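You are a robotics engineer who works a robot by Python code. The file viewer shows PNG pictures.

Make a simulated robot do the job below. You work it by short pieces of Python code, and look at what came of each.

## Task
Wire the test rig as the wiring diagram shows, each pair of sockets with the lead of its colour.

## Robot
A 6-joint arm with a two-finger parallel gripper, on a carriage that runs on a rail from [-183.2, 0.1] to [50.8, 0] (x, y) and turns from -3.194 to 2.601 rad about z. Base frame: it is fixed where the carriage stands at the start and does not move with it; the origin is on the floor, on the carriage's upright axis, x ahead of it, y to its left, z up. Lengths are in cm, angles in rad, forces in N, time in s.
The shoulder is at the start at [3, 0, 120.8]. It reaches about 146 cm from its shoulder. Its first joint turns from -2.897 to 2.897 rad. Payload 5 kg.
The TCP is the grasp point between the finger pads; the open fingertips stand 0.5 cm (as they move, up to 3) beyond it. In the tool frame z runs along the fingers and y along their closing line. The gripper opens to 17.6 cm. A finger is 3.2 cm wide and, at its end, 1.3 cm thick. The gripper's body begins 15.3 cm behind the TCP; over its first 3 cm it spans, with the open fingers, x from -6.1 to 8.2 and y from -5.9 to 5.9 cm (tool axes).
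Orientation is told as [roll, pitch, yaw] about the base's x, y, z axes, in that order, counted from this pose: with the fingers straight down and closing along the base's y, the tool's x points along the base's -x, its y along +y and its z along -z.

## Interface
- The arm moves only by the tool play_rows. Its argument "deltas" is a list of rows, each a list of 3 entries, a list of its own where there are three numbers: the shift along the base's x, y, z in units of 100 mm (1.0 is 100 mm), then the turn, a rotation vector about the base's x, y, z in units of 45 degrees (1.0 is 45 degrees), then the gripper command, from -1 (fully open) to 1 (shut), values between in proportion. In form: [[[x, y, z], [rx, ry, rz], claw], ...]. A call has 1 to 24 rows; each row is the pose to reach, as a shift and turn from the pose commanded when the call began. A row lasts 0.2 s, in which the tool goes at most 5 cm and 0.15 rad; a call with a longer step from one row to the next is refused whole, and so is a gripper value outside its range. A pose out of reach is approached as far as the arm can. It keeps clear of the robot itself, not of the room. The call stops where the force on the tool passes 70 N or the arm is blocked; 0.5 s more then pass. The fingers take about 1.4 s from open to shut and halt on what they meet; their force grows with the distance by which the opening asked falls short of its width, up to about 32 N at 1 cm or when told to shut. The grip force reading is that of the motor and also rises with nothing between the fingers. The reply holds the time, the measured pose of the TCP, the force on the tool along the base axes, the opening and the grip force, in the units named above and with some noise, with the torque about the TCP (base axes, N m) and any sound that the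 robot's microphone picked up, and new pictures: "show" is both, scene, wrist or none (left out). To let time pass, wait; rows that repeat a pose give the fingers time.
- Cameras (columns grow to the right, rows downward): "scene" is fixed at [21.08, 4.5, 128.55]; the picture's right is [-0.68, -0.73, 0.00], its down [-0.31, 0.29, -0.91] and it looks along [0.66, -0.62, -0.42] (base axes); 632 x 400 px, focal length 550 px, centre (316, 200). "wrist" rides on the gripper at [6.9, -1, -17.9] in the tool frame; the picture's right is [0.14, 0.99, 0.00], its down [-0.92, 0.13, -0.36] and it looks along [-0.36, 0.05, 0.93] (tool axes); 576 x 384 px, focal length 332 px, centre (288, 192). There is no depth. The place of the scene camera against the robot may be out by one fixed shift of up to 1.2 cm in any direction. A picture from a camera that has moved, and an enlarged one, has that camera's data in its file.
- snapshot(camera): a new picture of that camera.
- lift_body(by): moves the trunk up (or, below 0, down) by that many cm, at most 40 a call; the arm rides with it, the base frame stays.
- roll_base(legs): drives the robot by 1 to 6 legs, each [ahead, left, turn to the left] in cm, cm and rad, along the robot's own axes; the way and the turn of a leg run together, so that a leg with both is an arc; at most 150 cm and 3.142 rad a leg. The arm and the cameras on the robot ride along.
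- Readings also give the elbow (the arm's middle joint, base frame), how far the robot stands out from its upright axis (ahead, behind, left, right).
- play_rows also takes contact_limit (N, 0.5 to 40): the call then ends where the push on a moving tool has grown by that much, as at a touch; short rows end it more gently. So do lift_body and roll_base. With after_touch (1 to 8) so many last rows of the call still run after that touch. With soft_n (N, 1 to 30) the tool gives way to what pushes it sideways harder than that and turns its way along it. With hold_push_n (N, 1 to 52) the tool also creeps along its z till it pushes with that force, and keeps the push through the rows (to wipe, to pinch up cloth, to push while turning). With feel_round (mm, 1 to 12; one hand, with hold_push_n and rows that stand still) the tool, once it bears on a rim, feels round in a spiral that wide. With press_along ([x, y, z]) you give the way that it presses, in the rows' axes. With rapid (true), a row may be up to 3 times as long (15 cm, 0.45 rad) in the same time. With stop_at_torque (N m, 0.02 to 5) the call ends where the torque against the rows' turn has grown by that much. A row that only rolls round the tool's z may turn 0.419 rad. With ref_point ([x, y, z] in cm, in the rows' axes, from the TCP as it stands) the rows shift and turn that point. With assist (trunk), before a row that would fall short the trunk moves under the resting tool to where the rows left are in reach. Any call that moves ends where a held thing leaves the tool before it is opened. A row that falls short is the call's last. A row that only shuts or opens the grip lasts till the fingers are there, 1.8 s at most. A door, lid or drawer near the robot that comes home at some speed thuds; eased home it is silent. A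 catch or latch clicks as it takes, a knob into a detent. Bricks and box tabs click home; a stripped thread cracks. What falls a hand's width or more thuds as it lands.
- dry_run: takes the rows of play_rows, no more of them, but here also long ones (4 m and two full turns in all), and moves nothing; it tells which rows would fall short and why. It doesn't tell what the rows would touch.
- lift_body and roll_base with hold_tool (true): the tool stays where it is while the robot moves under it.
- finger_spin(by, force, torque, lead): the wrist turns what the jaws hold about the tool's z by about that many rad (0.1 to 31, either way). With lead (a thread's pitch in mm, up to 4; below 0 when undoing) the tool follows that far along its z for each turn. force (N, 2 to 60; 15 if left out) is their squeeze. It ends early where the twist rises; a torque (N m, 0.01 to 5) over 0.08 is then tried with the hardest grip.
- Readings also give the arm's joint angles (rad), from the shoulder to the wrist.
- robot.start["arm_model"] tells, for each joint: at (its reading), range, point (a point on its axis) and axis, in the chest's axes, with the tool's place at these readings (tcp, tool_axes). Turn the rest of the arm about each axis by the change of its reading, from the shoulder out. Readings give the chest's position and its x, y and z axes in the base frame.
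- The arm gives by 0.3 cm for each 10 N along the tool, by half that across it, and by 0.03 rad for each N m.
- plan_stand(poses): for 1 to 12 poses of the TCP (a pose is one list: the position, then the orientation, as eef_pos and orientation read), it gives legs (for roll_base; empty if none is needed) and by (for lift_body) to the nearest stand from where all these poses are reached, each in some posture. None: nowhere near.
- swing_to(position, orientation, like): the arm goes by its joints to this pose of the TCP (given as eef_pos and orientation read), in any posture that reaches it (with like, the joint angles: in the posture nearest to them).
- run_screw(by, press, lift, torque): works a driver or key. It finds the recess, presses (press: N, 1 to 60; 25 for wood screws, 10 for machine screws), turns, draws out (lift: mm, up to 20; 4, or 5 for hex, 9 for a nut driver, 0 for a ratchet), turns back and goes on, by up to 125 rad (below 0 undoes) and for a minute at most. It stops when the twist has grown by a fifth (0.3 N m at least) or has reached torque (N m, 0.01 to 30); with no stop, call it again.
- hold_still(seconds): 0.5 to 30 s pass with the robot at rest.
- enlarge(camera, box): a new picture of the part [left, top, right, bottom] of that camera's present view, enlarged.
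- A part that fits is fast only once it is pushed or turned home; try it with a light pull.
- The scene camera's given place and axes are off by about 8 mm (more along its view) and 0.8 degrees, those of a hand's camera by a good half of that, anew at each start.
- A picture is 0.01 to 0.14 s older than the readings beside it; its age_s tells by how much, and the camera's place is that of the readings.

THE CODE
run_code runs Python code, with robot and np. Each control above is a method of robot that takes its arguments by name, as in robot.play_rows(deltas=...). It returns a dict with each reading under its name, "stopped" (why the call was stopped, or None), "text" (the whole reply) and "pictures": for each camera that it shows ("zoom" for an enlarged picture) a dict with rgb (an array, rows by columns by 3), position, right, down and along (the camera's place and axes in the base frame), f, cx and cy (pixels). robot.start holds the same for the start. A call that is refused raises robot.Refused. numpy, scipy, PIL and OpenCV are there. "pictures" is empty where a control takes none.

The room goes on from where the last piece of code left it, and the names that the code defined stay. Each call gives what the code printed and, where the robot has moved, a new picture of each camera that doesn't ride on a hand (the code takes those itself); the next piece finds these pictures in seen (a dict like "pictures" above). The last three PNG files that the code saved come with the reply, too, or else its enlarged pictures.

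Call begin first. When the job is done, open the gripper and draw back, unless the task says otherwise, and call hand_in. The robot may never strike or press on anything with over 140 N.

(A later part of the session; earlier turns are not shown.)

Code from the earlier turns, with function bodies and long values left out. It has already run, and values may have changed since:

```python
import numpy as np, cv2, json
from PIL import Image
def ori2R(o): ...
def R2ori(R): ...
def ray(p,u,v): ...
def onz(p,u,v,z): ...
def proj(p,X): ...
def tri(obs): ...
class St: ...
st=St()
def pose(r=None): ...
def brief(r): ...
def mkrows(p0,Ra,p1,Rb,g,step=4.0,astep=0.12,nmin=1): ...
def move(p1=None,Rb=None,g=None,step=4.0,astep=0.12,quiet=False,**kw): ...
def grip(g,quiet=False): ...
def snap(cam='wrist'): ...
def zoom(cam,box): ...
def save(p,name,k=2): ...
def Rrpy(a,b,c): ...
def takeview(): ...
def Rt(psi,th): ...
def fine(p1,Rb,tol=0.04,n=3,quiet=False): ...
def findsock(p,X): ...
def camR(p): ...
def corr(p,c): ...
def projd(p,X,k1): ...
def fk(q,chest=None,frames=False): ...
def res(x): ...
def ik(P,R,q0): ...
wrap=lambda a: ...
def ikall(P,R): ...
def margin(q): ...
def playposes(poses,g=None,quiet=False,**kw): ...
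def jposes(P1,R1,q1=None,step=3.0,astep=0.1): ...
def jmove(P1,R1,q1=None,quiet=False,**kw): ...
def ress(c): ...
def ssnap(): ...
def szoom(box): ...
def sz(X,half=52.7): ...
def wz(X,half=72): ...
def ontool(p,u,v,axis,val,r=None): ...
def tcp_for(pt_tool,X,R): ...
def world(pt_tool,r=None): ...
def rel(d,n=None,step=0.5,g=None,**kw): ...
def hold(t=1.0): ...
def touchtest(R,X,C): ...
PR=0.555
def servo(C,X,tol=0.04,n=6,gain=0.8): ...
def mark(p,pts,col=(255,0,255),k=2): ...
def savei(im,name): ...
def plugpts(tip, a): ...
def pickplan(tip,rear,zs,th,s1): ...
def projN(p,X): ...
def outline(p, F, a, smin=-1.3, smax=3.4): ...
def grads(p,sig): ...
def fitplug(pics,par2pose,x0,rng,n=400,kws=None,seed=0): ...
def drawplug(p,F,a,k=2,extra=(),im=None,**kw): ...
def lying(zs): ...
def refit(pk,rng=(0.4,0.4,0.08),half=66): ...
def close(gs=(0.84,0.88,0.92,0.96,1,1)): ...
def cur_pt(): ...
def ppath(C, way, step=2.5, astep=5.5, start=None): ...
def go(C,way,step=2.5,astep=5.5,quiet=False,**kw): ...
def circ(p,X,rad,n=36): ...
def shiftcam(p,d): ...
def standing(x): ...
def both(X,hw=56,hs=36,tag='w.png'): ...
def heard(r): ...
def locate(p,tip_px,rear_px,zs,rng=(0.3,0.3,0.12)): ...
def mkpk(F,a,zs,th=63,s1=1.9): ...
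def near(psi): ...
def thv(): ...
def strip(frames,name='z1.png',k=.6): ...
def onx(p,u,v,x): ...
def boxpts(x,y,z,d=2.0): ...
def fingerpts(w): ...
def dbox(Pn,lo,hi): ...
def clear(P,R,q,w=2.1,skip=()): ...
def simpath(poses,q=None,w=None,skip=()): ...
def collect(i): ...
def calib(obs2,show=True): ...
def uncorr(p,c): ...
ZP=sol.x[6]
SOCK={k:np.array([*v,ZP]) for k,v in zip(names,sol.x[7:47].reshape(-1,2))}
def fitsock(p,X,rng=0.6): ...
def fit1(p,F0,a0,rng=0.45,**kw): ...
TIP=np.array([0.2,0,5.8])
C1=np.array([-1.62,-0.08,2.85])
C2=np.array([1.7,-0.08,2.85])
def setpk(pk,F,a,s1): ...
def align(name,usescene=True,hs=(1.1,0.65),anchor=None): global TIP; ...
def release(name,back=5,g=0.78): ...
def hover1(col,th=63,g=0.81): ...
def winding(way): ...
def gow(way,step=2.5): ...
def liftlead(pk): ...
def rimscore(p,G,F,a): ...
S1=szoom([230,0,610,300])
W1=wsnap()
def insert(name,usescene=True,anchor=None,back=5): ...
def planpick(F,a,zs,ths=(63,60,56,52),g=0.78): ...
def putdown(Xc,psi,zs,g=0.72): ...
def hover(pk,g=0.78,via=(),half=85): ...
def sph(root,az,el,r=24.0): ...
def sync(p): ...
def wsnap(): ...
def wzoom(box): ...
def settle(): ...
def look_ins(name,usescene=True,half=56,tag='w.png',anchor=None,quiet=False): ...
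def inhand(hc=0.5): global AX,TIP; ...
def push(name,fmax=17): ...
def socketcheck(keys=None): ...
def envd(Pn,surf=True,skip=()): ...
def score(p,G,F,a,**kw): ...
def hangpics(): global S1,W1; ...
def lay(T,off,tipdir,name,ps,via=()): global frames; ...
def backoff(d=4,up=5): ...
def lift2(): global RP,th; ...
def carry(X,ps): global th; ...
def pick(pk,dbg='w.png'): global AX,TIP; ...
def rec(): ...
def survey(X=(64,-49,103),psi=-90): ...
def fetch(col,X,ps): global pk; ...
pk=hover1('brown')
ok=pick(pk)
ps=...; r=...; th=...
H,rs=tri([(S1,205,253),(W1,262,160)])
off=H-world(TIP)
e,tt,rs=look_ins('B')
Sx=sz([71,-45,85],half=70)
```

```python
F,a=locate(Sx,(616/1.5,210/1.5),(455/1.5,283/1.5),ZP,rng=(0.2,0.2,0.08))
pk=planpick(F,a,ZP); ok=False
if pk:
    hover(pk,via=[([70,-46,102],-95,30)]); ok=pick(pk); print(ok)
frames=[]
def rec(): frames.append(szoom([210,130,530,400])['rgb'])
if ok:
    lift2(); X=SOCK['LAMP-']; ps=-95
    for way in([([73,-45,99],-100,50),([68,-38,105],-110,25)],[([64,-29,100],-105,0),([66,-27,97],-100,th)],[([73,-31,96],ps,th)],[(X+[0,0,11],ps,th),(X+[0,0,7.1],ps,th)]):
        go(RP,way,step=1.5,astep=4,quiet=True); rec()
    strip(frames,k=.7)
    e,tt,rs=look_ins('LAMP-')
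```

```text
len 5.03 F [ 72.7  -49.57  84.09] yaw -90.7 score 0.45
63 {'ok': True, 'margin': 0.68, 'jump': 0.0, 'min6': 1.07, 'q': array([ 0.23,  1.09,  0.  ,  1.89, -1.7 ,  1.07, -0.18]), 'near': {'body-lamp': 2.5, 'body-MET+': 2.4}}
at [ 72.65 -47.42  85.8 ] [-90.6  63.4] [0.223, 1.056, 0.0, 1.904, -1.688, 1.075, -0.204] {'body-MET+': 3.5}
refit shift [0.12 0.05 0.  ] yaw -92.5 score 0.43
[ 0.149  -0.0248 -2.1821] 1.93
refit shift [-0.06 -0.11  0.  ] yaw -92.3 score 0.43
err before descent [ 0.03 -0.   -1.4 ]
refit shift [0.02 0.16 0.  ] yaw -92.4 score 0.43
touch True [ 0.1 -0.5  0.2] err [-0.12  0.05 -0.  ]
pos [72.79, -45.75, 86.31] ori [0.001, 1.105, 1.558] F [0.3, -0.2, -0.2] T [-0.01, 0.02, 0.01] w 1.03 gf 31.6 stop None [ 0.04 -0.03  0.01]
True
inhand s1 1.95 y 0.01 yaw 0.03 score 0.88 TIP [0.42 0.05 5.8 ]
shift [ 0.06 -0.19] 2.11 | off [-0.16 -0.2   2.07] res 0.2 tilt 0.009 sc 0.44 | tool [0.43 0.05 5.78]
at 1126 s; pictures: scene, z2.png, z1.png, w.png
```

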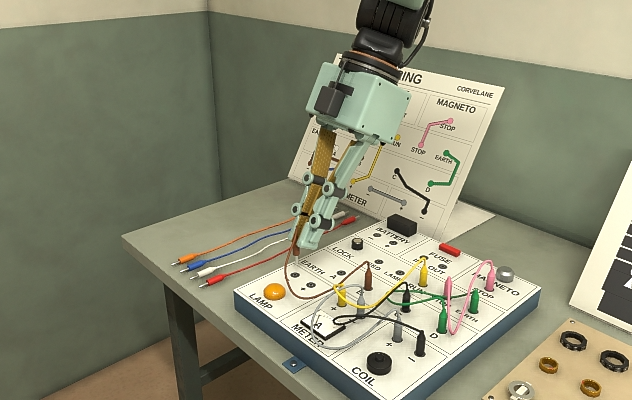

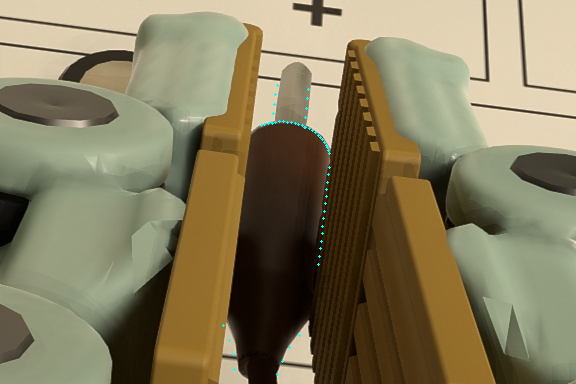

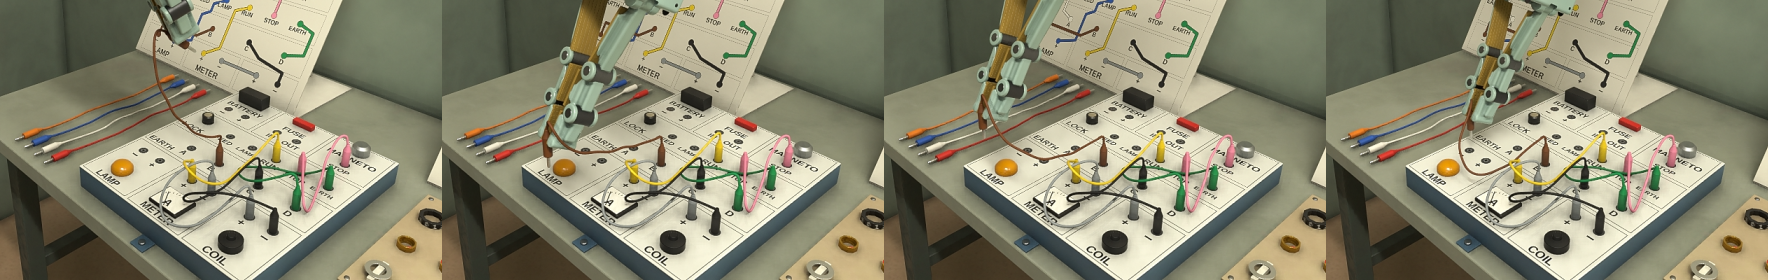

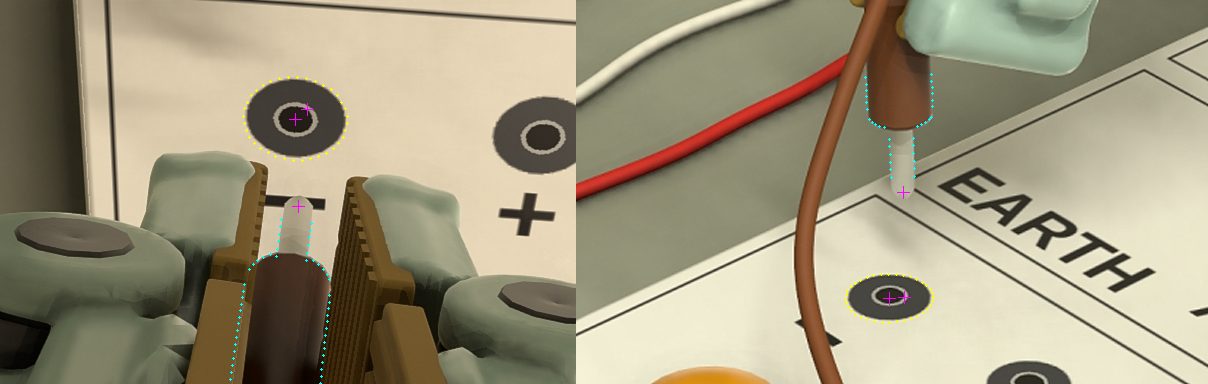

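```python
if insert('LAMP-'):
    backoff(3,9); go(C1,[([72,-46,104],-90,5)],quiet=True); survey((71,-50,103))
```

```text
{} 0.53
shift [ 0.06 -0.19] 2.17 | off [-0.16 -0.2   2.07] res 0.2 tilt 0.01 sc 0.44 | tool [0.43 0.05 5.77]
shift [-0.02 -0.13] 2.06 | off [-0.07 -0.07  1.05] res 0.4 tilt 0.007 sc 0.44 | tool [0.44 0.05 5.74]
shift [-0.17 -0.11] 2.09 | off [ 0.01 -0.    0.66] res 0.2 tilt 0.014 sc 0.44 | tool [0.43 0.05 5.75]
0.1:-0 0.3:0 0.4:1 0.5:3 0.5:2 0.7:2 1.0:3 1.1:4 1.2:6 1.1:8 1.3:7 1.4:7* 1.6:8 1.6:11 1.6:14 | snap True f [-1.1  0.6 14.3] C2 gap 0.39
pull [-1.5 -2.1 -2.2] rise 0.01 [] rest [-2.6 -2.7  1.7]
INSERTED
at [ 70.88 -50.01 103.  ] [-90.1  14.9] [0.557, 0.668, 0.0, 1.702, -0.363, 0.661, -1.852] {}
at 1168 s; pictures: scene, w.png, z1.png
```

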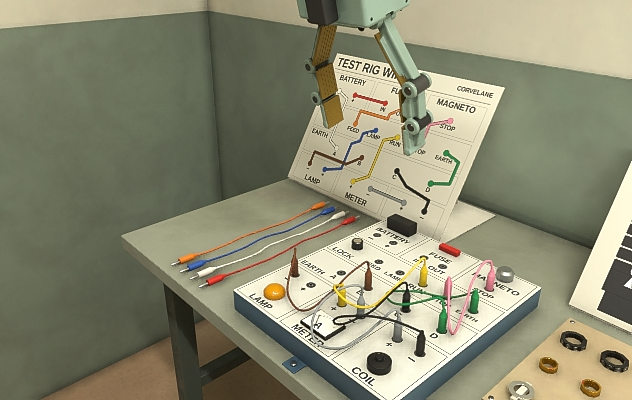

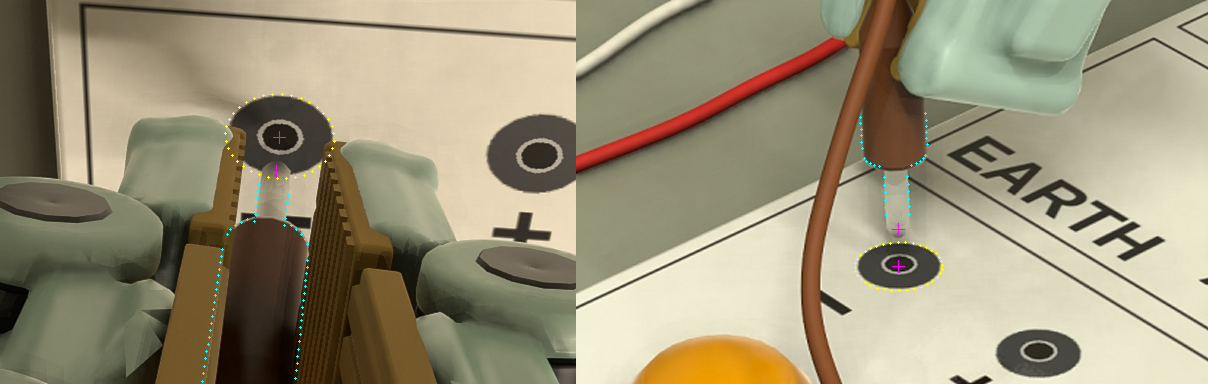

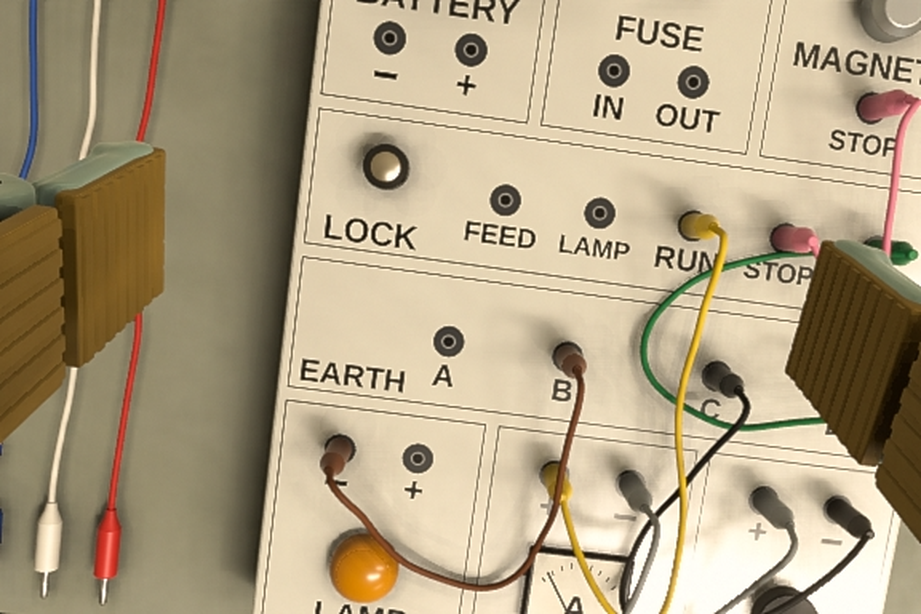

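```python
ps=-95; fetch('blue',[70,-55],ps)
```

```text
at [ 92.46 -63.72  82.  ] [-88.3  63.1] [0.347, 1.271, 0.0, 1.258, -1.578, 0.977, -0.709] {}
refit shift [0.07 0.2  0.  ] yaw -90.0 score 0.47
[-0.0102  0.4049 -1.9452] 1.63
refit shift [-0.05  0.02  0.  ] yaw -90.0 score 0.47
err before descent [ 0.01 -0.06 -1.46]
refit shift [ 0.   -0.03  0.  ] yaw -90.1 score 0.47
touch True [-0.4  0.3  0.3] err [ 0.01 -0.02 -0.04]
pos [92.3, -61.54, 82.73] ori [0.011, 1.101, 1.609] F [0.1, 0.3, 0.0] T [0.01, -0.02, -0.03] w 1.03 gf 31.7 stop None [-0.24 -0.23  0.26]
picked True
at [ 90.51 -41.41 115.19] [-88.4  63.1] [0.113, 0.808, 0.0, 1.534, -1.309, 1.154, -0.894] w 1.03 F [0.27, 0.32, -0.24]
inhand s1 1.97 y -0.00 yaw 0.03 score 1.19 TIP [0.44 0.04 5.81]
at [ 69.93 -54.84 115.15] [-94.9 -27. ] [0.834, 0.841, 0.0, 1.051, 0.339, 1.585, -2.374] w 1.03 F [-0.09, -0.1, -0.27]
at 1199 s; pictures: scene, w.png, z2.png, z1.png
```

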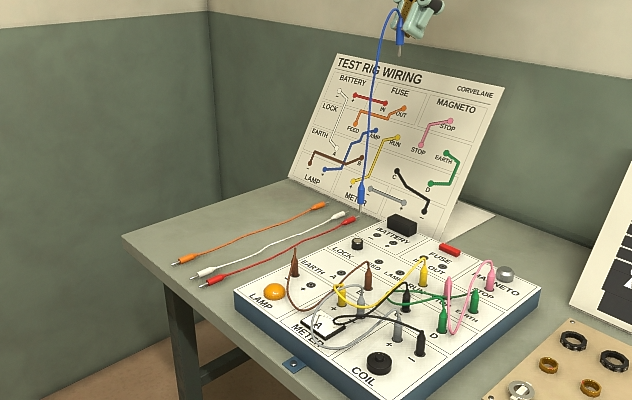

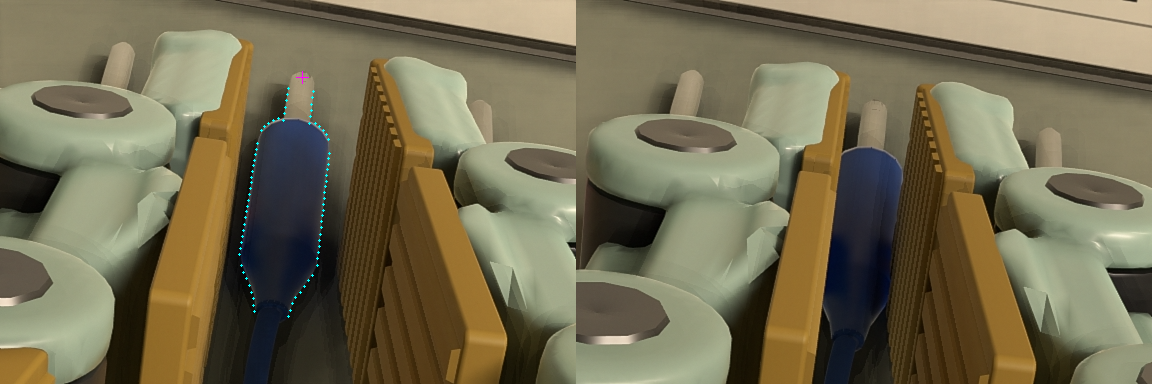

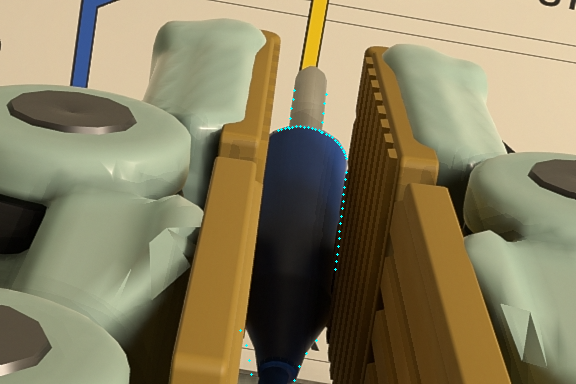

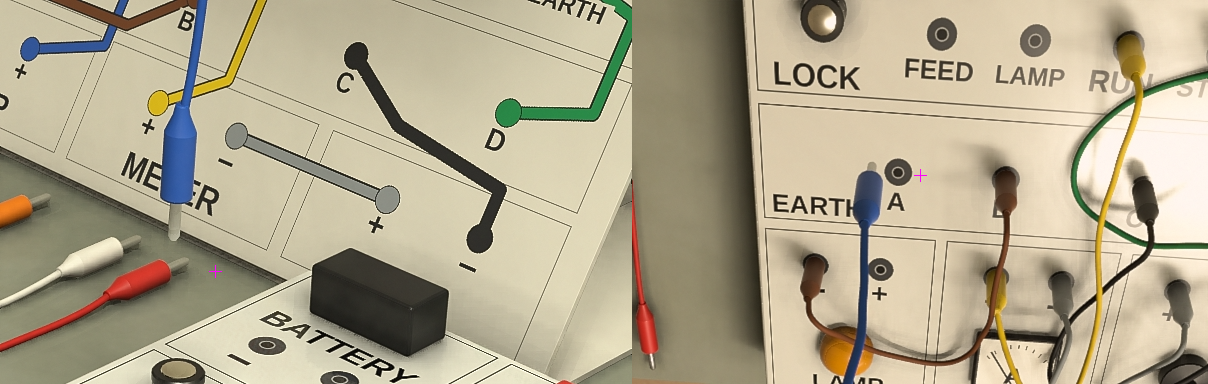

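```python
H,rs=tri([(S1,174,240),(W1,240,163)]); off=H-world(TIP); print(H,rs,off)
lay([72,-50.3,ZP],off,33,'LLAMP',ps)
e,tt,rs=look_ins('LLAMP')
```

```text
[ 72.4529 -50.7686  92.0244] [array([3.3, 1.3]), array([-2.3,  1.6])] [  2.3317   4.1842 -23.1947]
shift [-0.04 -0.14] 2.04 | off [ 0.01 -0.14  2.03] res 0.6 tilt -0.004 sc 0.45 | tool [0.43 0.05 5.87]
at 1213 s; pictures: scene, z1.png, w.png
```

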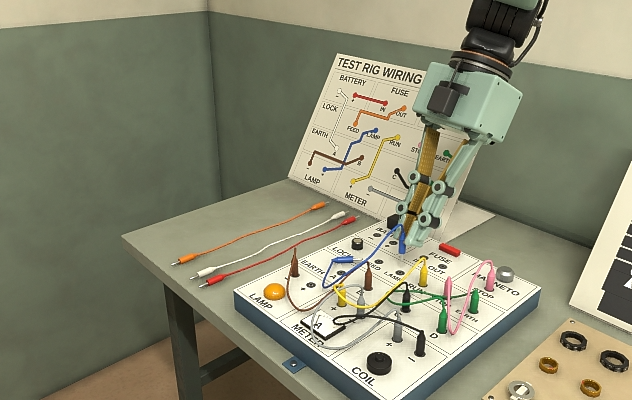

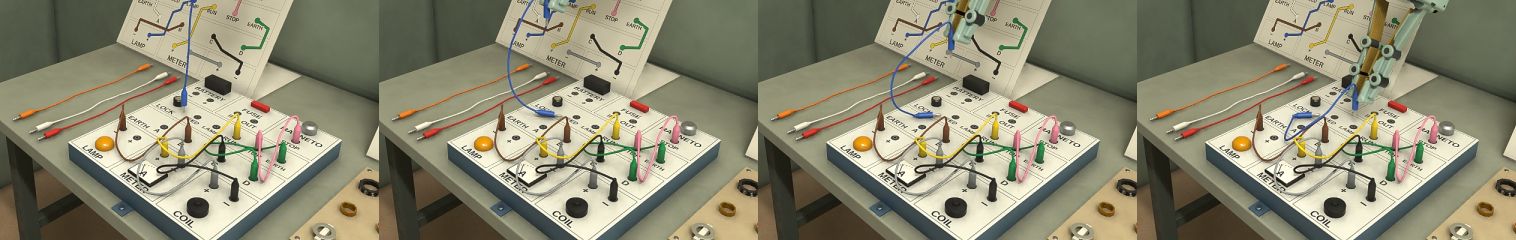

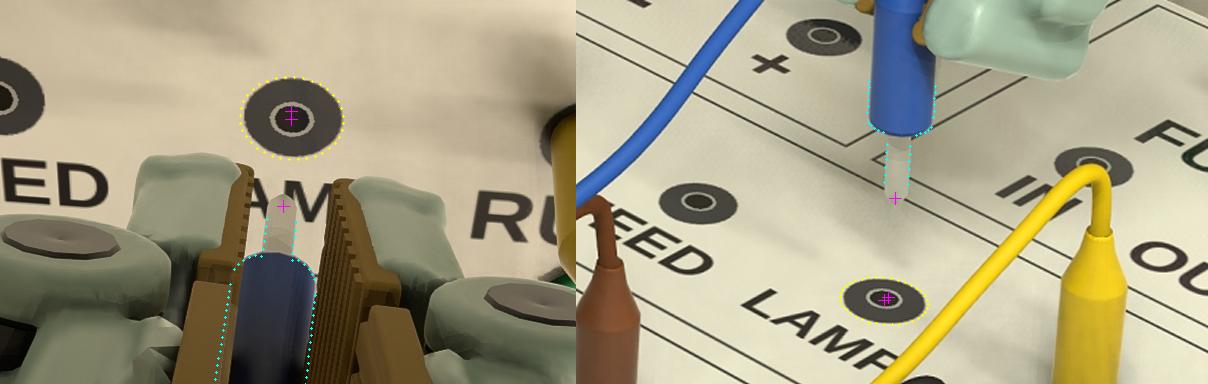

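```python
if insert('LLAMP'): backoff(3,9)
Sx=sz([71,-47,85],half=70); save(Sx,'z1.png',1.5)
```

```text
{'finger-RUN': 0.7} 0.42
shift [-0.04 -0.14] 2.09 | off [ 0.01 -0.14  2.03] res 0.6 tilt -0.004 sc 0.45 | tool [0.43 0.05 5.87]
shift [-0.11 -0.09] 1.98 | off [-0.05 -0.04  1.06] res 0.6 tilt -0.004 sc 0.46 | tool [0.45 0.04 5.79]
shift [-0.15 -0.11] 2.02 | off [-0.01 -0.03  0.68] res 0.2 tilt -0.004 sc 0.46 | tool [0.44 0.04 5.83]
0.1:-0 0.2:0 0.4:1 0.5:3 0.7:1 0.7:2 1.0:3 1.1:4 1.0:6 1.1:7 1.4:8 1.5:7* 1.5:7 1.5:9 1.5:14 | snap True f [-0.4  1.8 14.3] C2 gap 0.52
pull [-1.7  1.5 -2.3] rise -0.0 [] rest [-0.7  0.7  2.4]
INSERTED
at 1248 s; pictures: scene, w.png, z1.png
```

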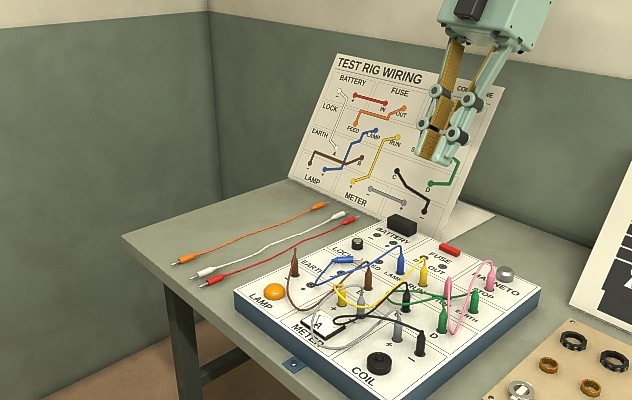

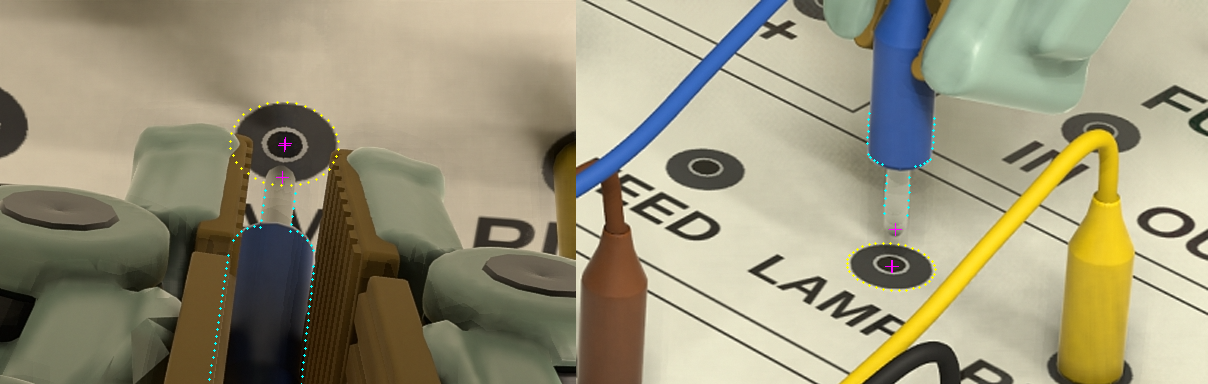

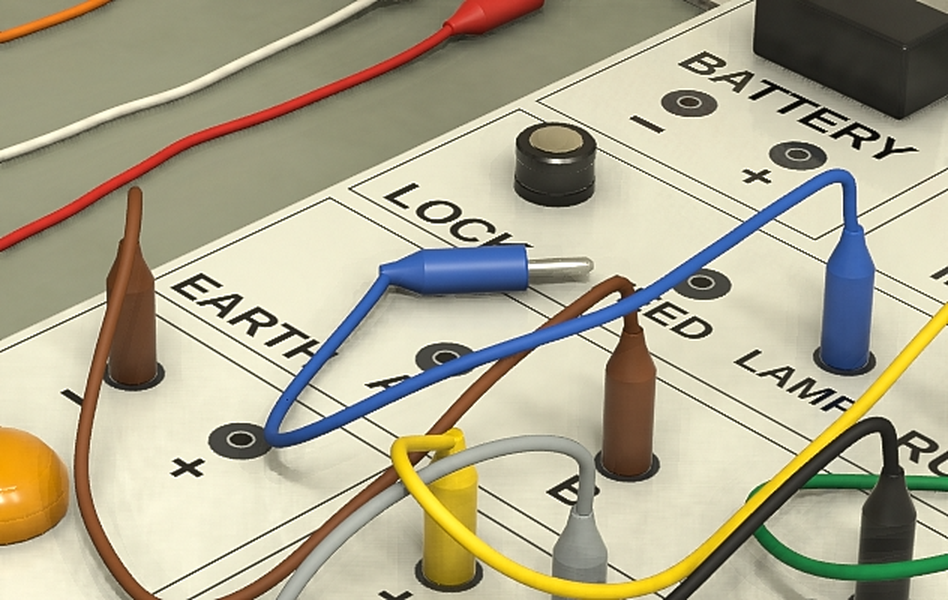

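```python
F,a=locate(Sx,(593/1.5,266/1.5),(381/1.5,272/1.5),ZP,rng=(0.2,0.2,0.08))
pk=planpick(F,a,ZP,ths=(63,60,58))
```

```text
len 4.93 F [ 72.18 -49.96  84.09] yaw -127.2 score 0.47
63 {'ok': False, 'margin': 0.63, 'jump': 0.0, 'min6': 1.38, 'q': array([ 0.26,  1.23,  0.  ,  1.33, -0.99,  1.38, -0.54]), 'near': {'body-lamp': 2.4, 'body-LAMP-': 0.4, 'finger-LAMP-': 0.0}}
60 {'ok': False, 'margin': 0.68, 'jump': 0.0, 'min6': 1.33, 'q': array([ 0.26,  1.21,  0.  ,  1.35, -0.97,  1.33, -0.55]), 'near': {'body-lamp': 2.8, 'body-LAMP-': 0.8, 'finger-LAMP-': 0.2}}
58 {'ok': True, 'margin': 0.71, 'jump': 0.0, 'min6': 1.3, 'q': array([ 0.27,  1.19,  0.  ,  1.36, -0.96,  1.3 , -0.56]), 'near': {'body-lamp': 3.0, 'body-LAMP-': 1.1, 'finger-LAMP-': 0.4}}
at 1248 s; pictures: none, as the robot has not moved
```

```python
for hd in(-145,-155,-165,-175):
    a_=np.array([np.cos(np.radians(hd)),np.sin(np.radians(hd)),0]); planpick(np.array([72,-49.8,ZP+PR]),a_,ZP,ths=(63,))
pk=mkpk(F,a,ZP,th=22,s1=2.1)
hover(pk,g=0.77,via=[([69,-50,100],-110,5)])
ok=pick(pk); print(ok)
if ok:
    putdown([73.8,-49.3],-160,ZP)
    rel([0,0,4],step=1); hold(1)
    Sx=sz([71,-47,85],half=70); save(Sx,'z1.png',1.5)
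```

```text
63 {'ok': True, 'margin': 0.37, 'jump': 0.0, 'min6': 1.64, 'q': array([ 0.31,  1.34,  0.  ,  1.  , -0.79,  1.64, -0.61]), 'near': {'body-LAMP-': 1.6}}
63 {'ok': True, 'margin': 0.19, 'jump': 0.0, 'min6': 1.81, 'q': array([ 0.34,  1.43,  0.  ,  0.78, -0.7 ,  1.81, -0.62]), 'near': {'body-LAMP-': 2.9}}
63 {'ok': False, 'margin': -0.02, 'jump': 0.0, 'min6': 2.03, 'q': array([ 0.39,  1.55,  0.  ,  0.48, -0.64,  2.03, -0.65]), 'near': {'finger-lock': 1.0}}
at [ 73.55 -48.31  85.82] [-127.4   21.8] [0.463, 0.942, 0.0, 1.567, -0.546, 0.782, -0.962] {}
refit shift [0.11 0.   0.  ] yaw -127.3 score 0.46
[-0.0357  0.029  -2.361 ] 2.0
refit shift [ 0.02 -0.02  0.  ] yaw -127.3 score 0.45
err before descent [-0.03  0.03 -1.22]
refit shift [0.03 0.16 0.  ] yaw -127.5 score 0.46
touch True [ 0.1 -0.1  0.4] err [ 0.04 -0.04 -0.07]
pos [73.07, -48.63, 86.88] ori [-0.003, 0.38, 0.917] F [0.6, 0.1, 0.4] T [-0.01, 0.0, -0.04] w 0.97 gf 31.3 stop None [ 0.1   0.13 -0.04]
True
at [ 73.85 -49.41  84.24] [-159.9   21.9] [0.503, 1.038, 0.0, 1.356, -0.333, 1.03, -0.641] w 0.97 F [-0.06, 0.29, -0.33]
at 1277 s; pictures: scene, w.png, z1.png
```

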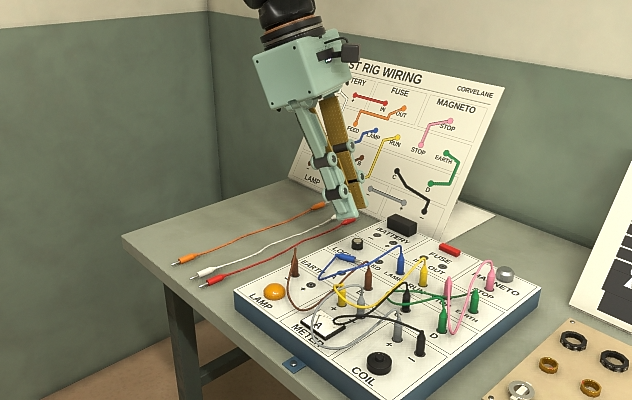

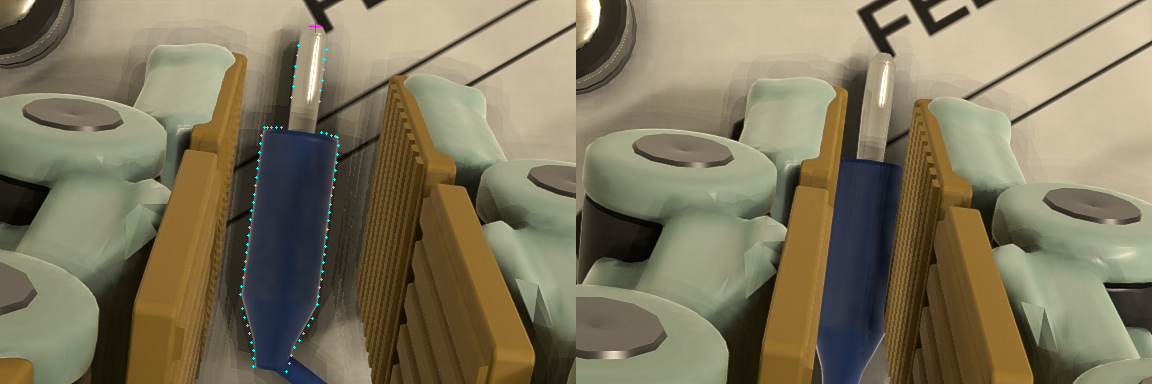

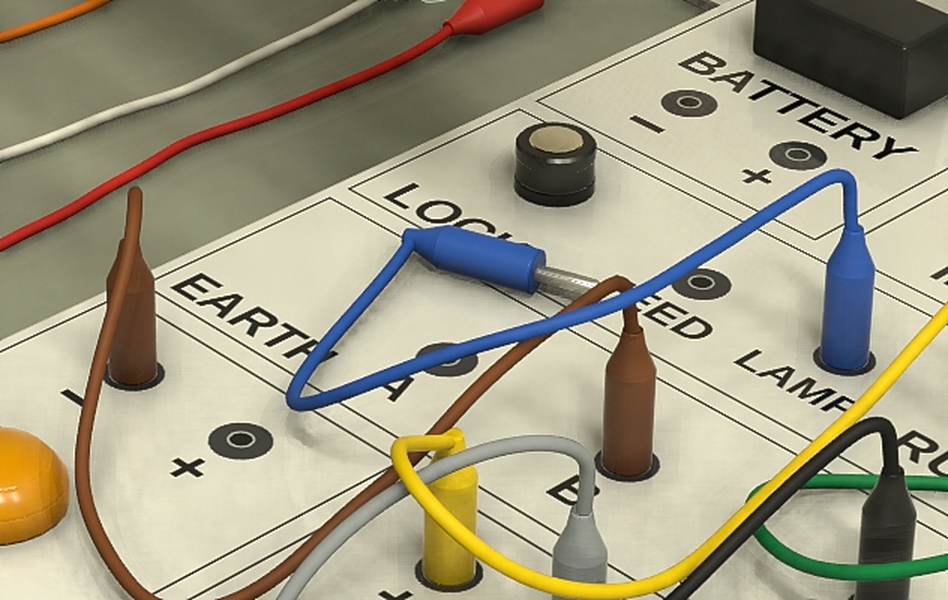

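```python
F,a=locate(Sx,(600/1.5,292/1.5),(404/1.5,237/1.5),ZP,rng=(0.3,0.3,0.08))
pk=planpick(F,a,ZP,ths=(63,61))
if pk: hover(pk)
```

```text
len 5.03 F [ 71.88 -50.01  84.09] yaw -161.2 score 0.47
63 {'ok': True, 'margin': 0.08, 'jump': 0.0, 'min6': 1.93, 'q': array([ 0.37,  1.49,  0.  ,  0.63, -0.66,  1.93, -0.63]), 'near': {'finger-lock': 1.1}}
0 {'ok': False, 'margin': 0.0, 'jump': 0.14, 'min6': 1.21, 'q': array([ 0.37,  1.45,  0.  ,  0.65, -0.66,  1.93, -0.63]), 'near': {'finger-lock': 1.2}}
-1 {'ok': False, 'margin': -2.76, 'jump': 0.18, 'min6': 0.61, 'q': array([ 0.37,  1.45,  0.  ,  0.65,  5.62,  1.93, -0.63]), 'near': {'finger-lock': 1.2}}
1 {'ok': False, 'why': 'ik'}
Traceback (most recent call last):
  File "code85", line 3, in <module>
    if pk: hover(pk)
           ~~~~~^^^^
  File "code45", line 5, in hover
    gow(list(via)+[(pk['X']+[0,0,7]-pk['a']*2,pk['psi'],pk['th']),(pk['X']+[0,0,2.2],pk['psi'],pk['th'])])
    ~~~^^^^^^^^^^^^^^^^^^^^^^^^^^^^^^^^^^^^^^^^^^^^^^^^^^^^^^^^^^^^^^^^^^^^^^^^^^^^^^^^^^^^^^^^^^^^^^^^^^^
  File "code37", line 13, in gow
    res_=winding(way); assert res_
                              ^^^^
AssertionError
at 1277 s; pictures: none, as the robot has not moved
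```

```python
st.grip=0.78
gow([(pk['X']+[0,0,5],pk['psi'],55),(pk['X']+[0,0,2.2],pk['psi'],pk['th'])])
F,a,im=refit(pk,half=85); setpk(pk,F,a,pk['s1'])
ok=pick(pk); print(ok); frames=[]
if ok:
    lift2(); X=SOCK['LAMP+']; ps=-92
    for way in([([73,-48,96],-150,45),([68,-44,107],-125,20)],[([61,-36,102],-110,0),([62,-33,99],-100,th)],[([69,-35,97],ps,th)],[(X+[0,0,11],ps,th),(X+[0,0,7.1],ps,th)]):
        go(RP,way,step=1.5,astep=4,quiet=True); rec()
    strip(frames,k=.7)
    e,tt,rs=look_ins('LAMP+')
```

```text
at [ 73.82 -49.33  85.86] [-160.9   63. ] [0.37, 1.454, 0.0, 0.656, -0.661, 1.929, -0.634] {'finger-lock': 1.2}
refit shift [-0.05 -0.08  0.  ] yaw -160.2 score 0.46
refit shift [-0.01  0.03  0.  ] yaw -160.2 score 0.46
err before descent [-0.08  0.04 -1.3 ]
refit shift [0.26 0.16 0.  ] yaw -160.0 score 0.45
touch True [0.  0.6 0.9] err [0.14 0.01 0.03]
pos [75.36, -48.64, 86.31] ori [-0.001, 1.1, 0.333] F [-0.2, -0.1, -0.4] T [0.01, -0.01, 0.0] w 0.99 gf 31.7 stop None [ 0.48  0.19 -0.02]
True
inhand s1 1.90 y -0.07 yaw -0.01 score 1.19 TIP [ 0.41 -0.09  5.74]
shift [-0.12 -0.14] 2.17 | off [ 0.04 -0.26  2.15] res 0.3 tilt 0.016 sc 0.47 | tool [ 0.42 -0.09  5.73]
at 1304 s; pictures: scene, z2.png, z1.png, w.png
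```

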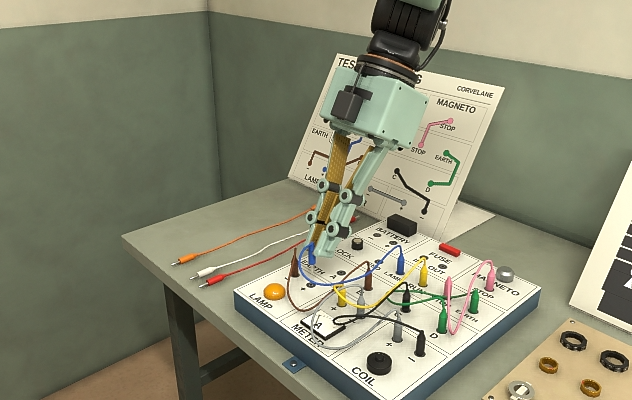

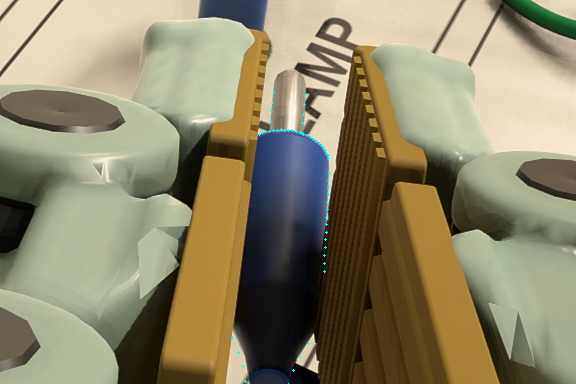

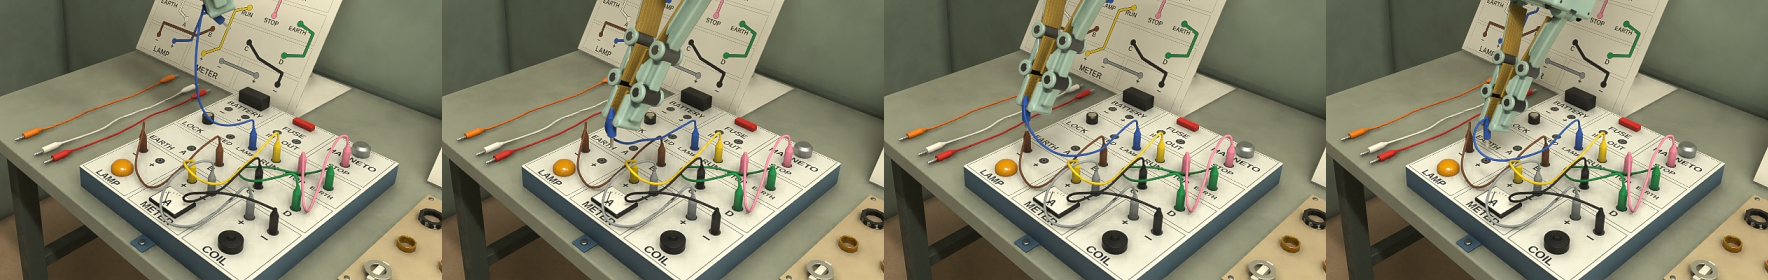

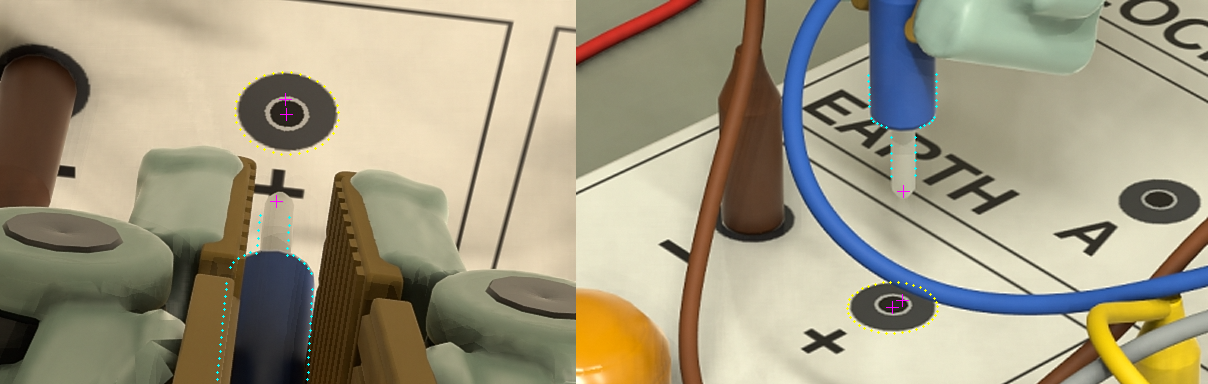

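```python
TIP[1]=-0.05
if insert('LAMP+',usescene=False):
    backoff(3,9); go(C1,[([72,-48,104],-90,5)],quiet=True); survey((72,-52,103))
```

```text
{'finger-LAMP-': 0.6} 0.46
shift [-0.12 -0.14] 2.14 | off [ 0.   -0.24  2.14] res 0.0 tilt 0 sc 0 | tool [ 0.41 -0.05  5.74]
shift [-0.13 -0.05] 2.07 | off [0.04 0.01 1.  ] res 0.0 tilt 0 sc 0 | tool [ 0.41 -0.05  5.74]
shift [-0.14 -0.14] 2.13 | off [0.05 0.   0.67] res 0.0 tilt 0 sc 0 | tool [ 0.41 -0.05  5.74]
0.1:0 0.2:0 0.4:1 0.5:1 0.6:3 0.9:2 0.8:2 1.0:3 1.2:5 1.2:6 1.4:9 1.5:7 1.6:7* 1.6:8 1.6:13 | snap True f [ 1.4 -0.4 12.5] C2 gap 0.38
pull [-0.2 -0.3 -2.7] rise -0.01 [] rest [1.2 1.  2.9]
INSERTED
at [ 71.93 -51.99 103.07] [-89.7  15.1] [0.571, 0.691, 0.0, 1.651, -0.351, 0.684, -1.885] {}
at 1344 s; pictures: scene, w.png, z1.png
```

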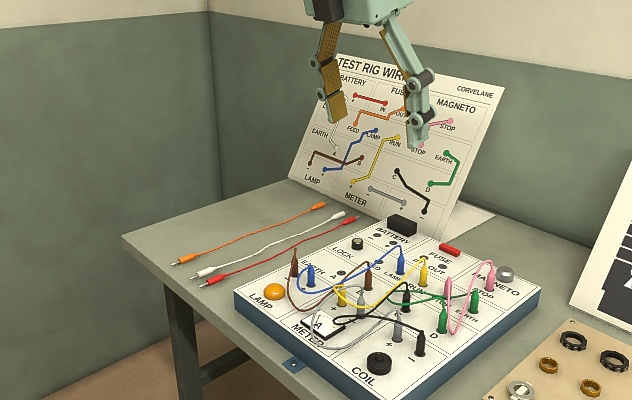

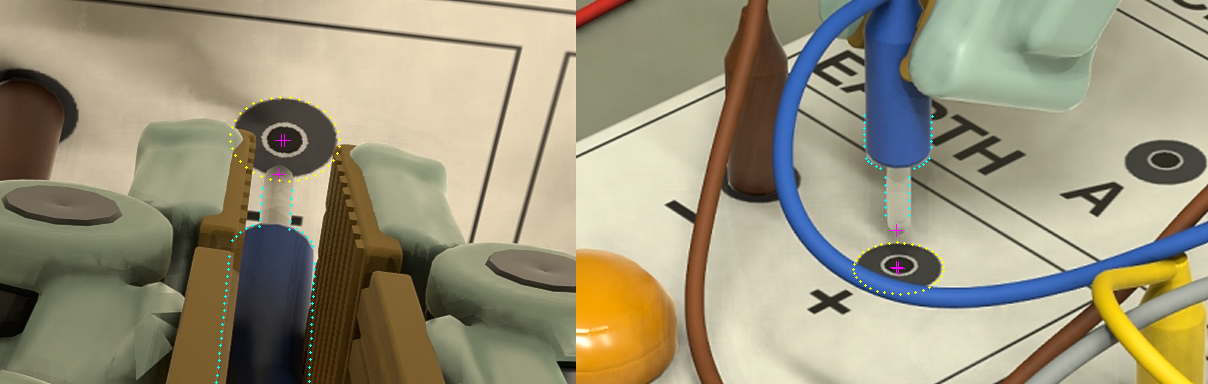

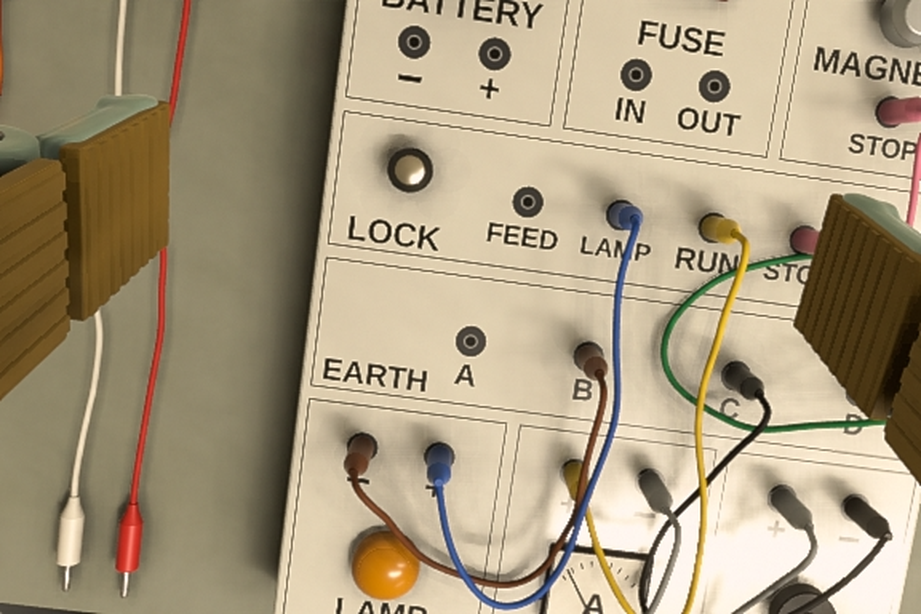

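```python
ps=-92; fetch('orange',[70,-55],ps)
```

```text
at [ 95.4  -63.55  82.12] [-89.4  63. ] [0.333, 1.307, 0.0, 1.145, -1.503, 0.998, -0.796] {}
refit shift [0.06 0.19 0.  ] yaw -90.1 score 0.48
[ 0.0013  0.2254 -2.1209] 1.75
refit shift [-0.09 -0.05  0.  ] yaw -90.2 score 0.48
err before descent [ 0.01  0.03 -1.34]
refit shift [0.02 0.25 0.  ] yaw -90.1 score 0.48
touch True [ 0.  -0.4  0.6] err [0.02 0.01 0.05]
pos [95.26, -61.45, 82.72] ori [0.001, 1.1, 1.581] F [-0.1, 0.1, -0.2] T [-0.02, 0.02, -0.02] w 1.01 gf 31.8 stop None [ 0.13 -0.1   0.19]
picked True
at [ 93.21 -41.   114.96] [-89.7  63. ] [0.105, 0.852, 0.0, 1.435, -1.271, 1.185, -0.941] w 1.01 F [0.0, 0.33, 0.11]
inhand s1 2.05 y -0.03 yaw 0.02 score 1.17 TIP [0.48 0.   5.88]
at [ 69.82 -55.13 115.3 ] [-92.  -26.9] [0.829, 0.85, 0.0, 1.028, 0.325, 1.607, -2.412] w 1.01 F [-0.36, -0.27, -0.03]
at 1376 s; pictures: scene, w.png, z2.png, z1.png
```

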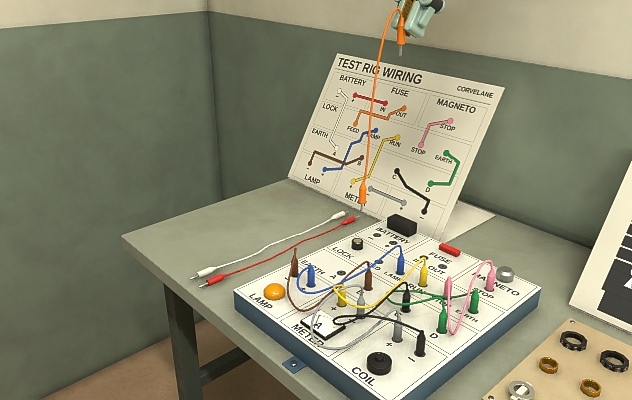

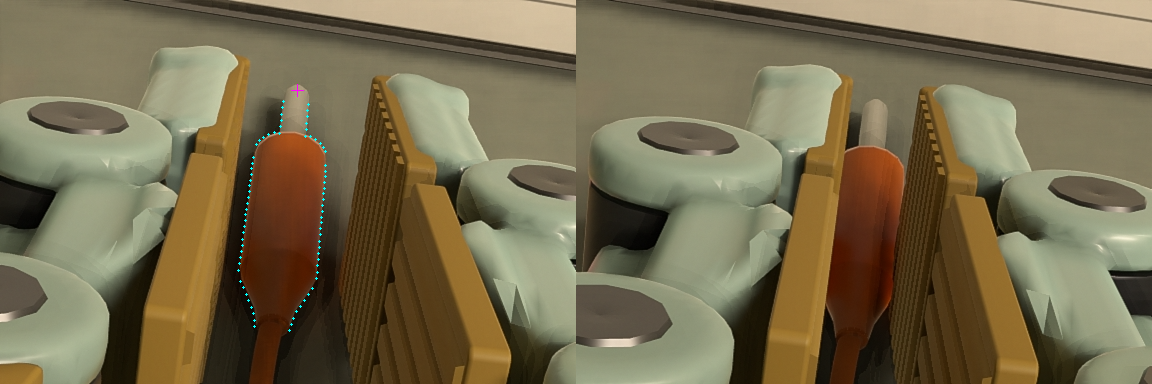

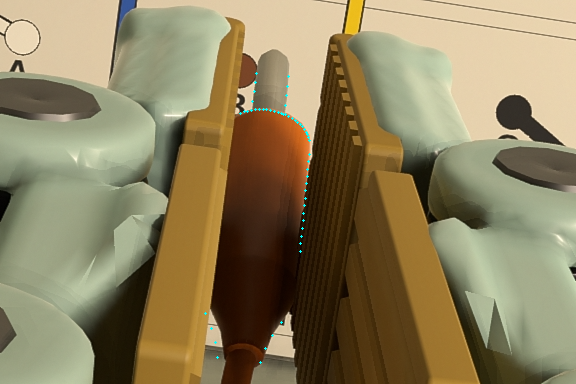

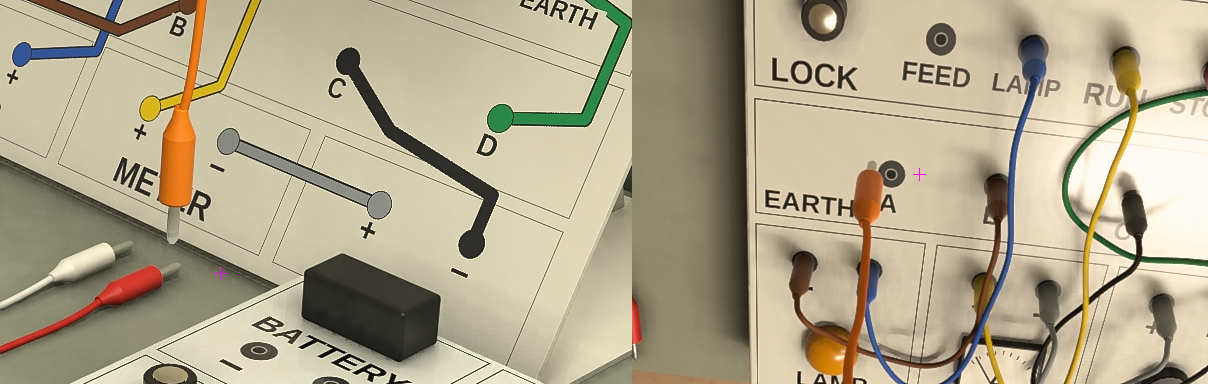

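```python
H,rs=tri([(S1,172,244),(W1,240,162)]); off=H-world(TIP); print(H,rs,off)
lay([70.8,-50.3,ZP],off,8,'OUT',ps)
e,tt,rs=look_ins('OUT')
```

```text
[ 72.1751 -50.8645  92.1223] [array([5.2, 2. ]), array([-3.8,  2.5])] [  2.2728   4.2484 -23.0918]
shift [ 0.   -0.05] 2.02 | off [-0.08 -0.06  1.85] res 0.5 tilt -0.005 sc 0.49 | tool [ 0.49 -0.    5.83]
at 1390 s; pictures: scene, z1.png, w.png
```

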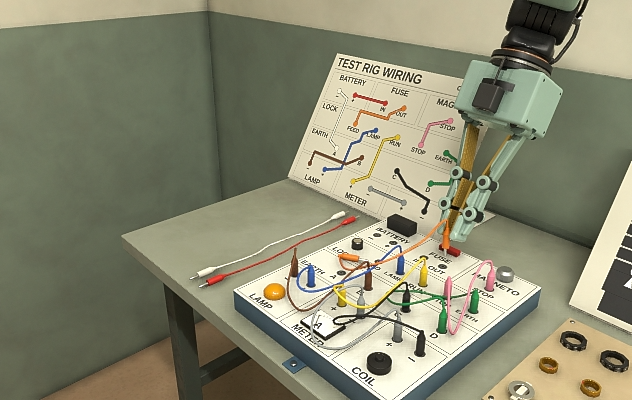

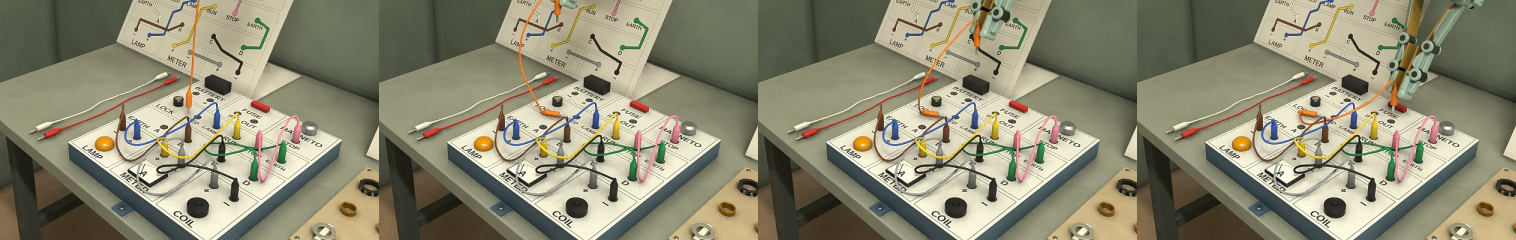

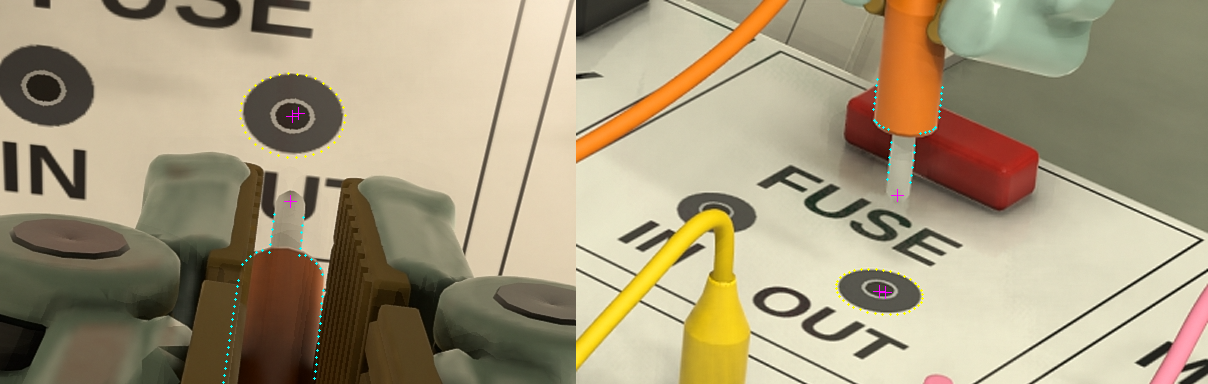

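```python
tip=world(TIP); s_=sz((tip+SOCK['OUT'])/2+[0,0,1],half=36)
print('fuse front edge',onz(s_,846-576,138,ZP).round(2),onz(s_,1001-576,209,ZP).round(2),'finger corner',(world(C2)+SOCK['OUT']-[0,0,1.6]-world(TIP)).round(2))
if insert('OUT'): backoff(3,9)
Sx=sz([70,-51,85],half=70); save(Sx,'z1.png',1.5)
```

```text
fuse front edge [ 65.58 -63.39  83.54] [ 62.14 -63.38  83.54] finger corner [ 61.96 -61.85  84.08]
{'finger-fuse': 0.8} 0.37
shift [ 0.   -0.05] 2.1 | off [-0.08 -0.06  1.85] res 0.5 tilt -0.003 sc 0.49 | tool [ 0.49 -0.    5.83]
shift [-0.04  0.  ] 2.1 | off [-0.02 -0.01  1.19] res 0.1 tilt -0.002 sc 0.47 | tool [0.49 0.   5.85]
shift [-0.12 -0.16] 2.06 | off [-0.03 -0.04  0.7 ] res 0.6 tilt -0.008 sc 0.47 | tool [0.47 0.   5.91]
0.3:-0 0.3:0 0.3:1 0.4:2 0.7:3 0.8:2 1.1:2 0.9:4 1.2:6 1.2:9 1.5:7 1.6:7* 1.8:9 1.8:11 1.8:16 | snap True f [ 0.3  0.7 16.1] C2 gap 0.34
pull [ 0.2 -0.2 -3.1] rise 0.0 [] rest [0.  0.  2.7]
INSERTED
at 1427 s; pictures: scene, w.png, z1.png
```

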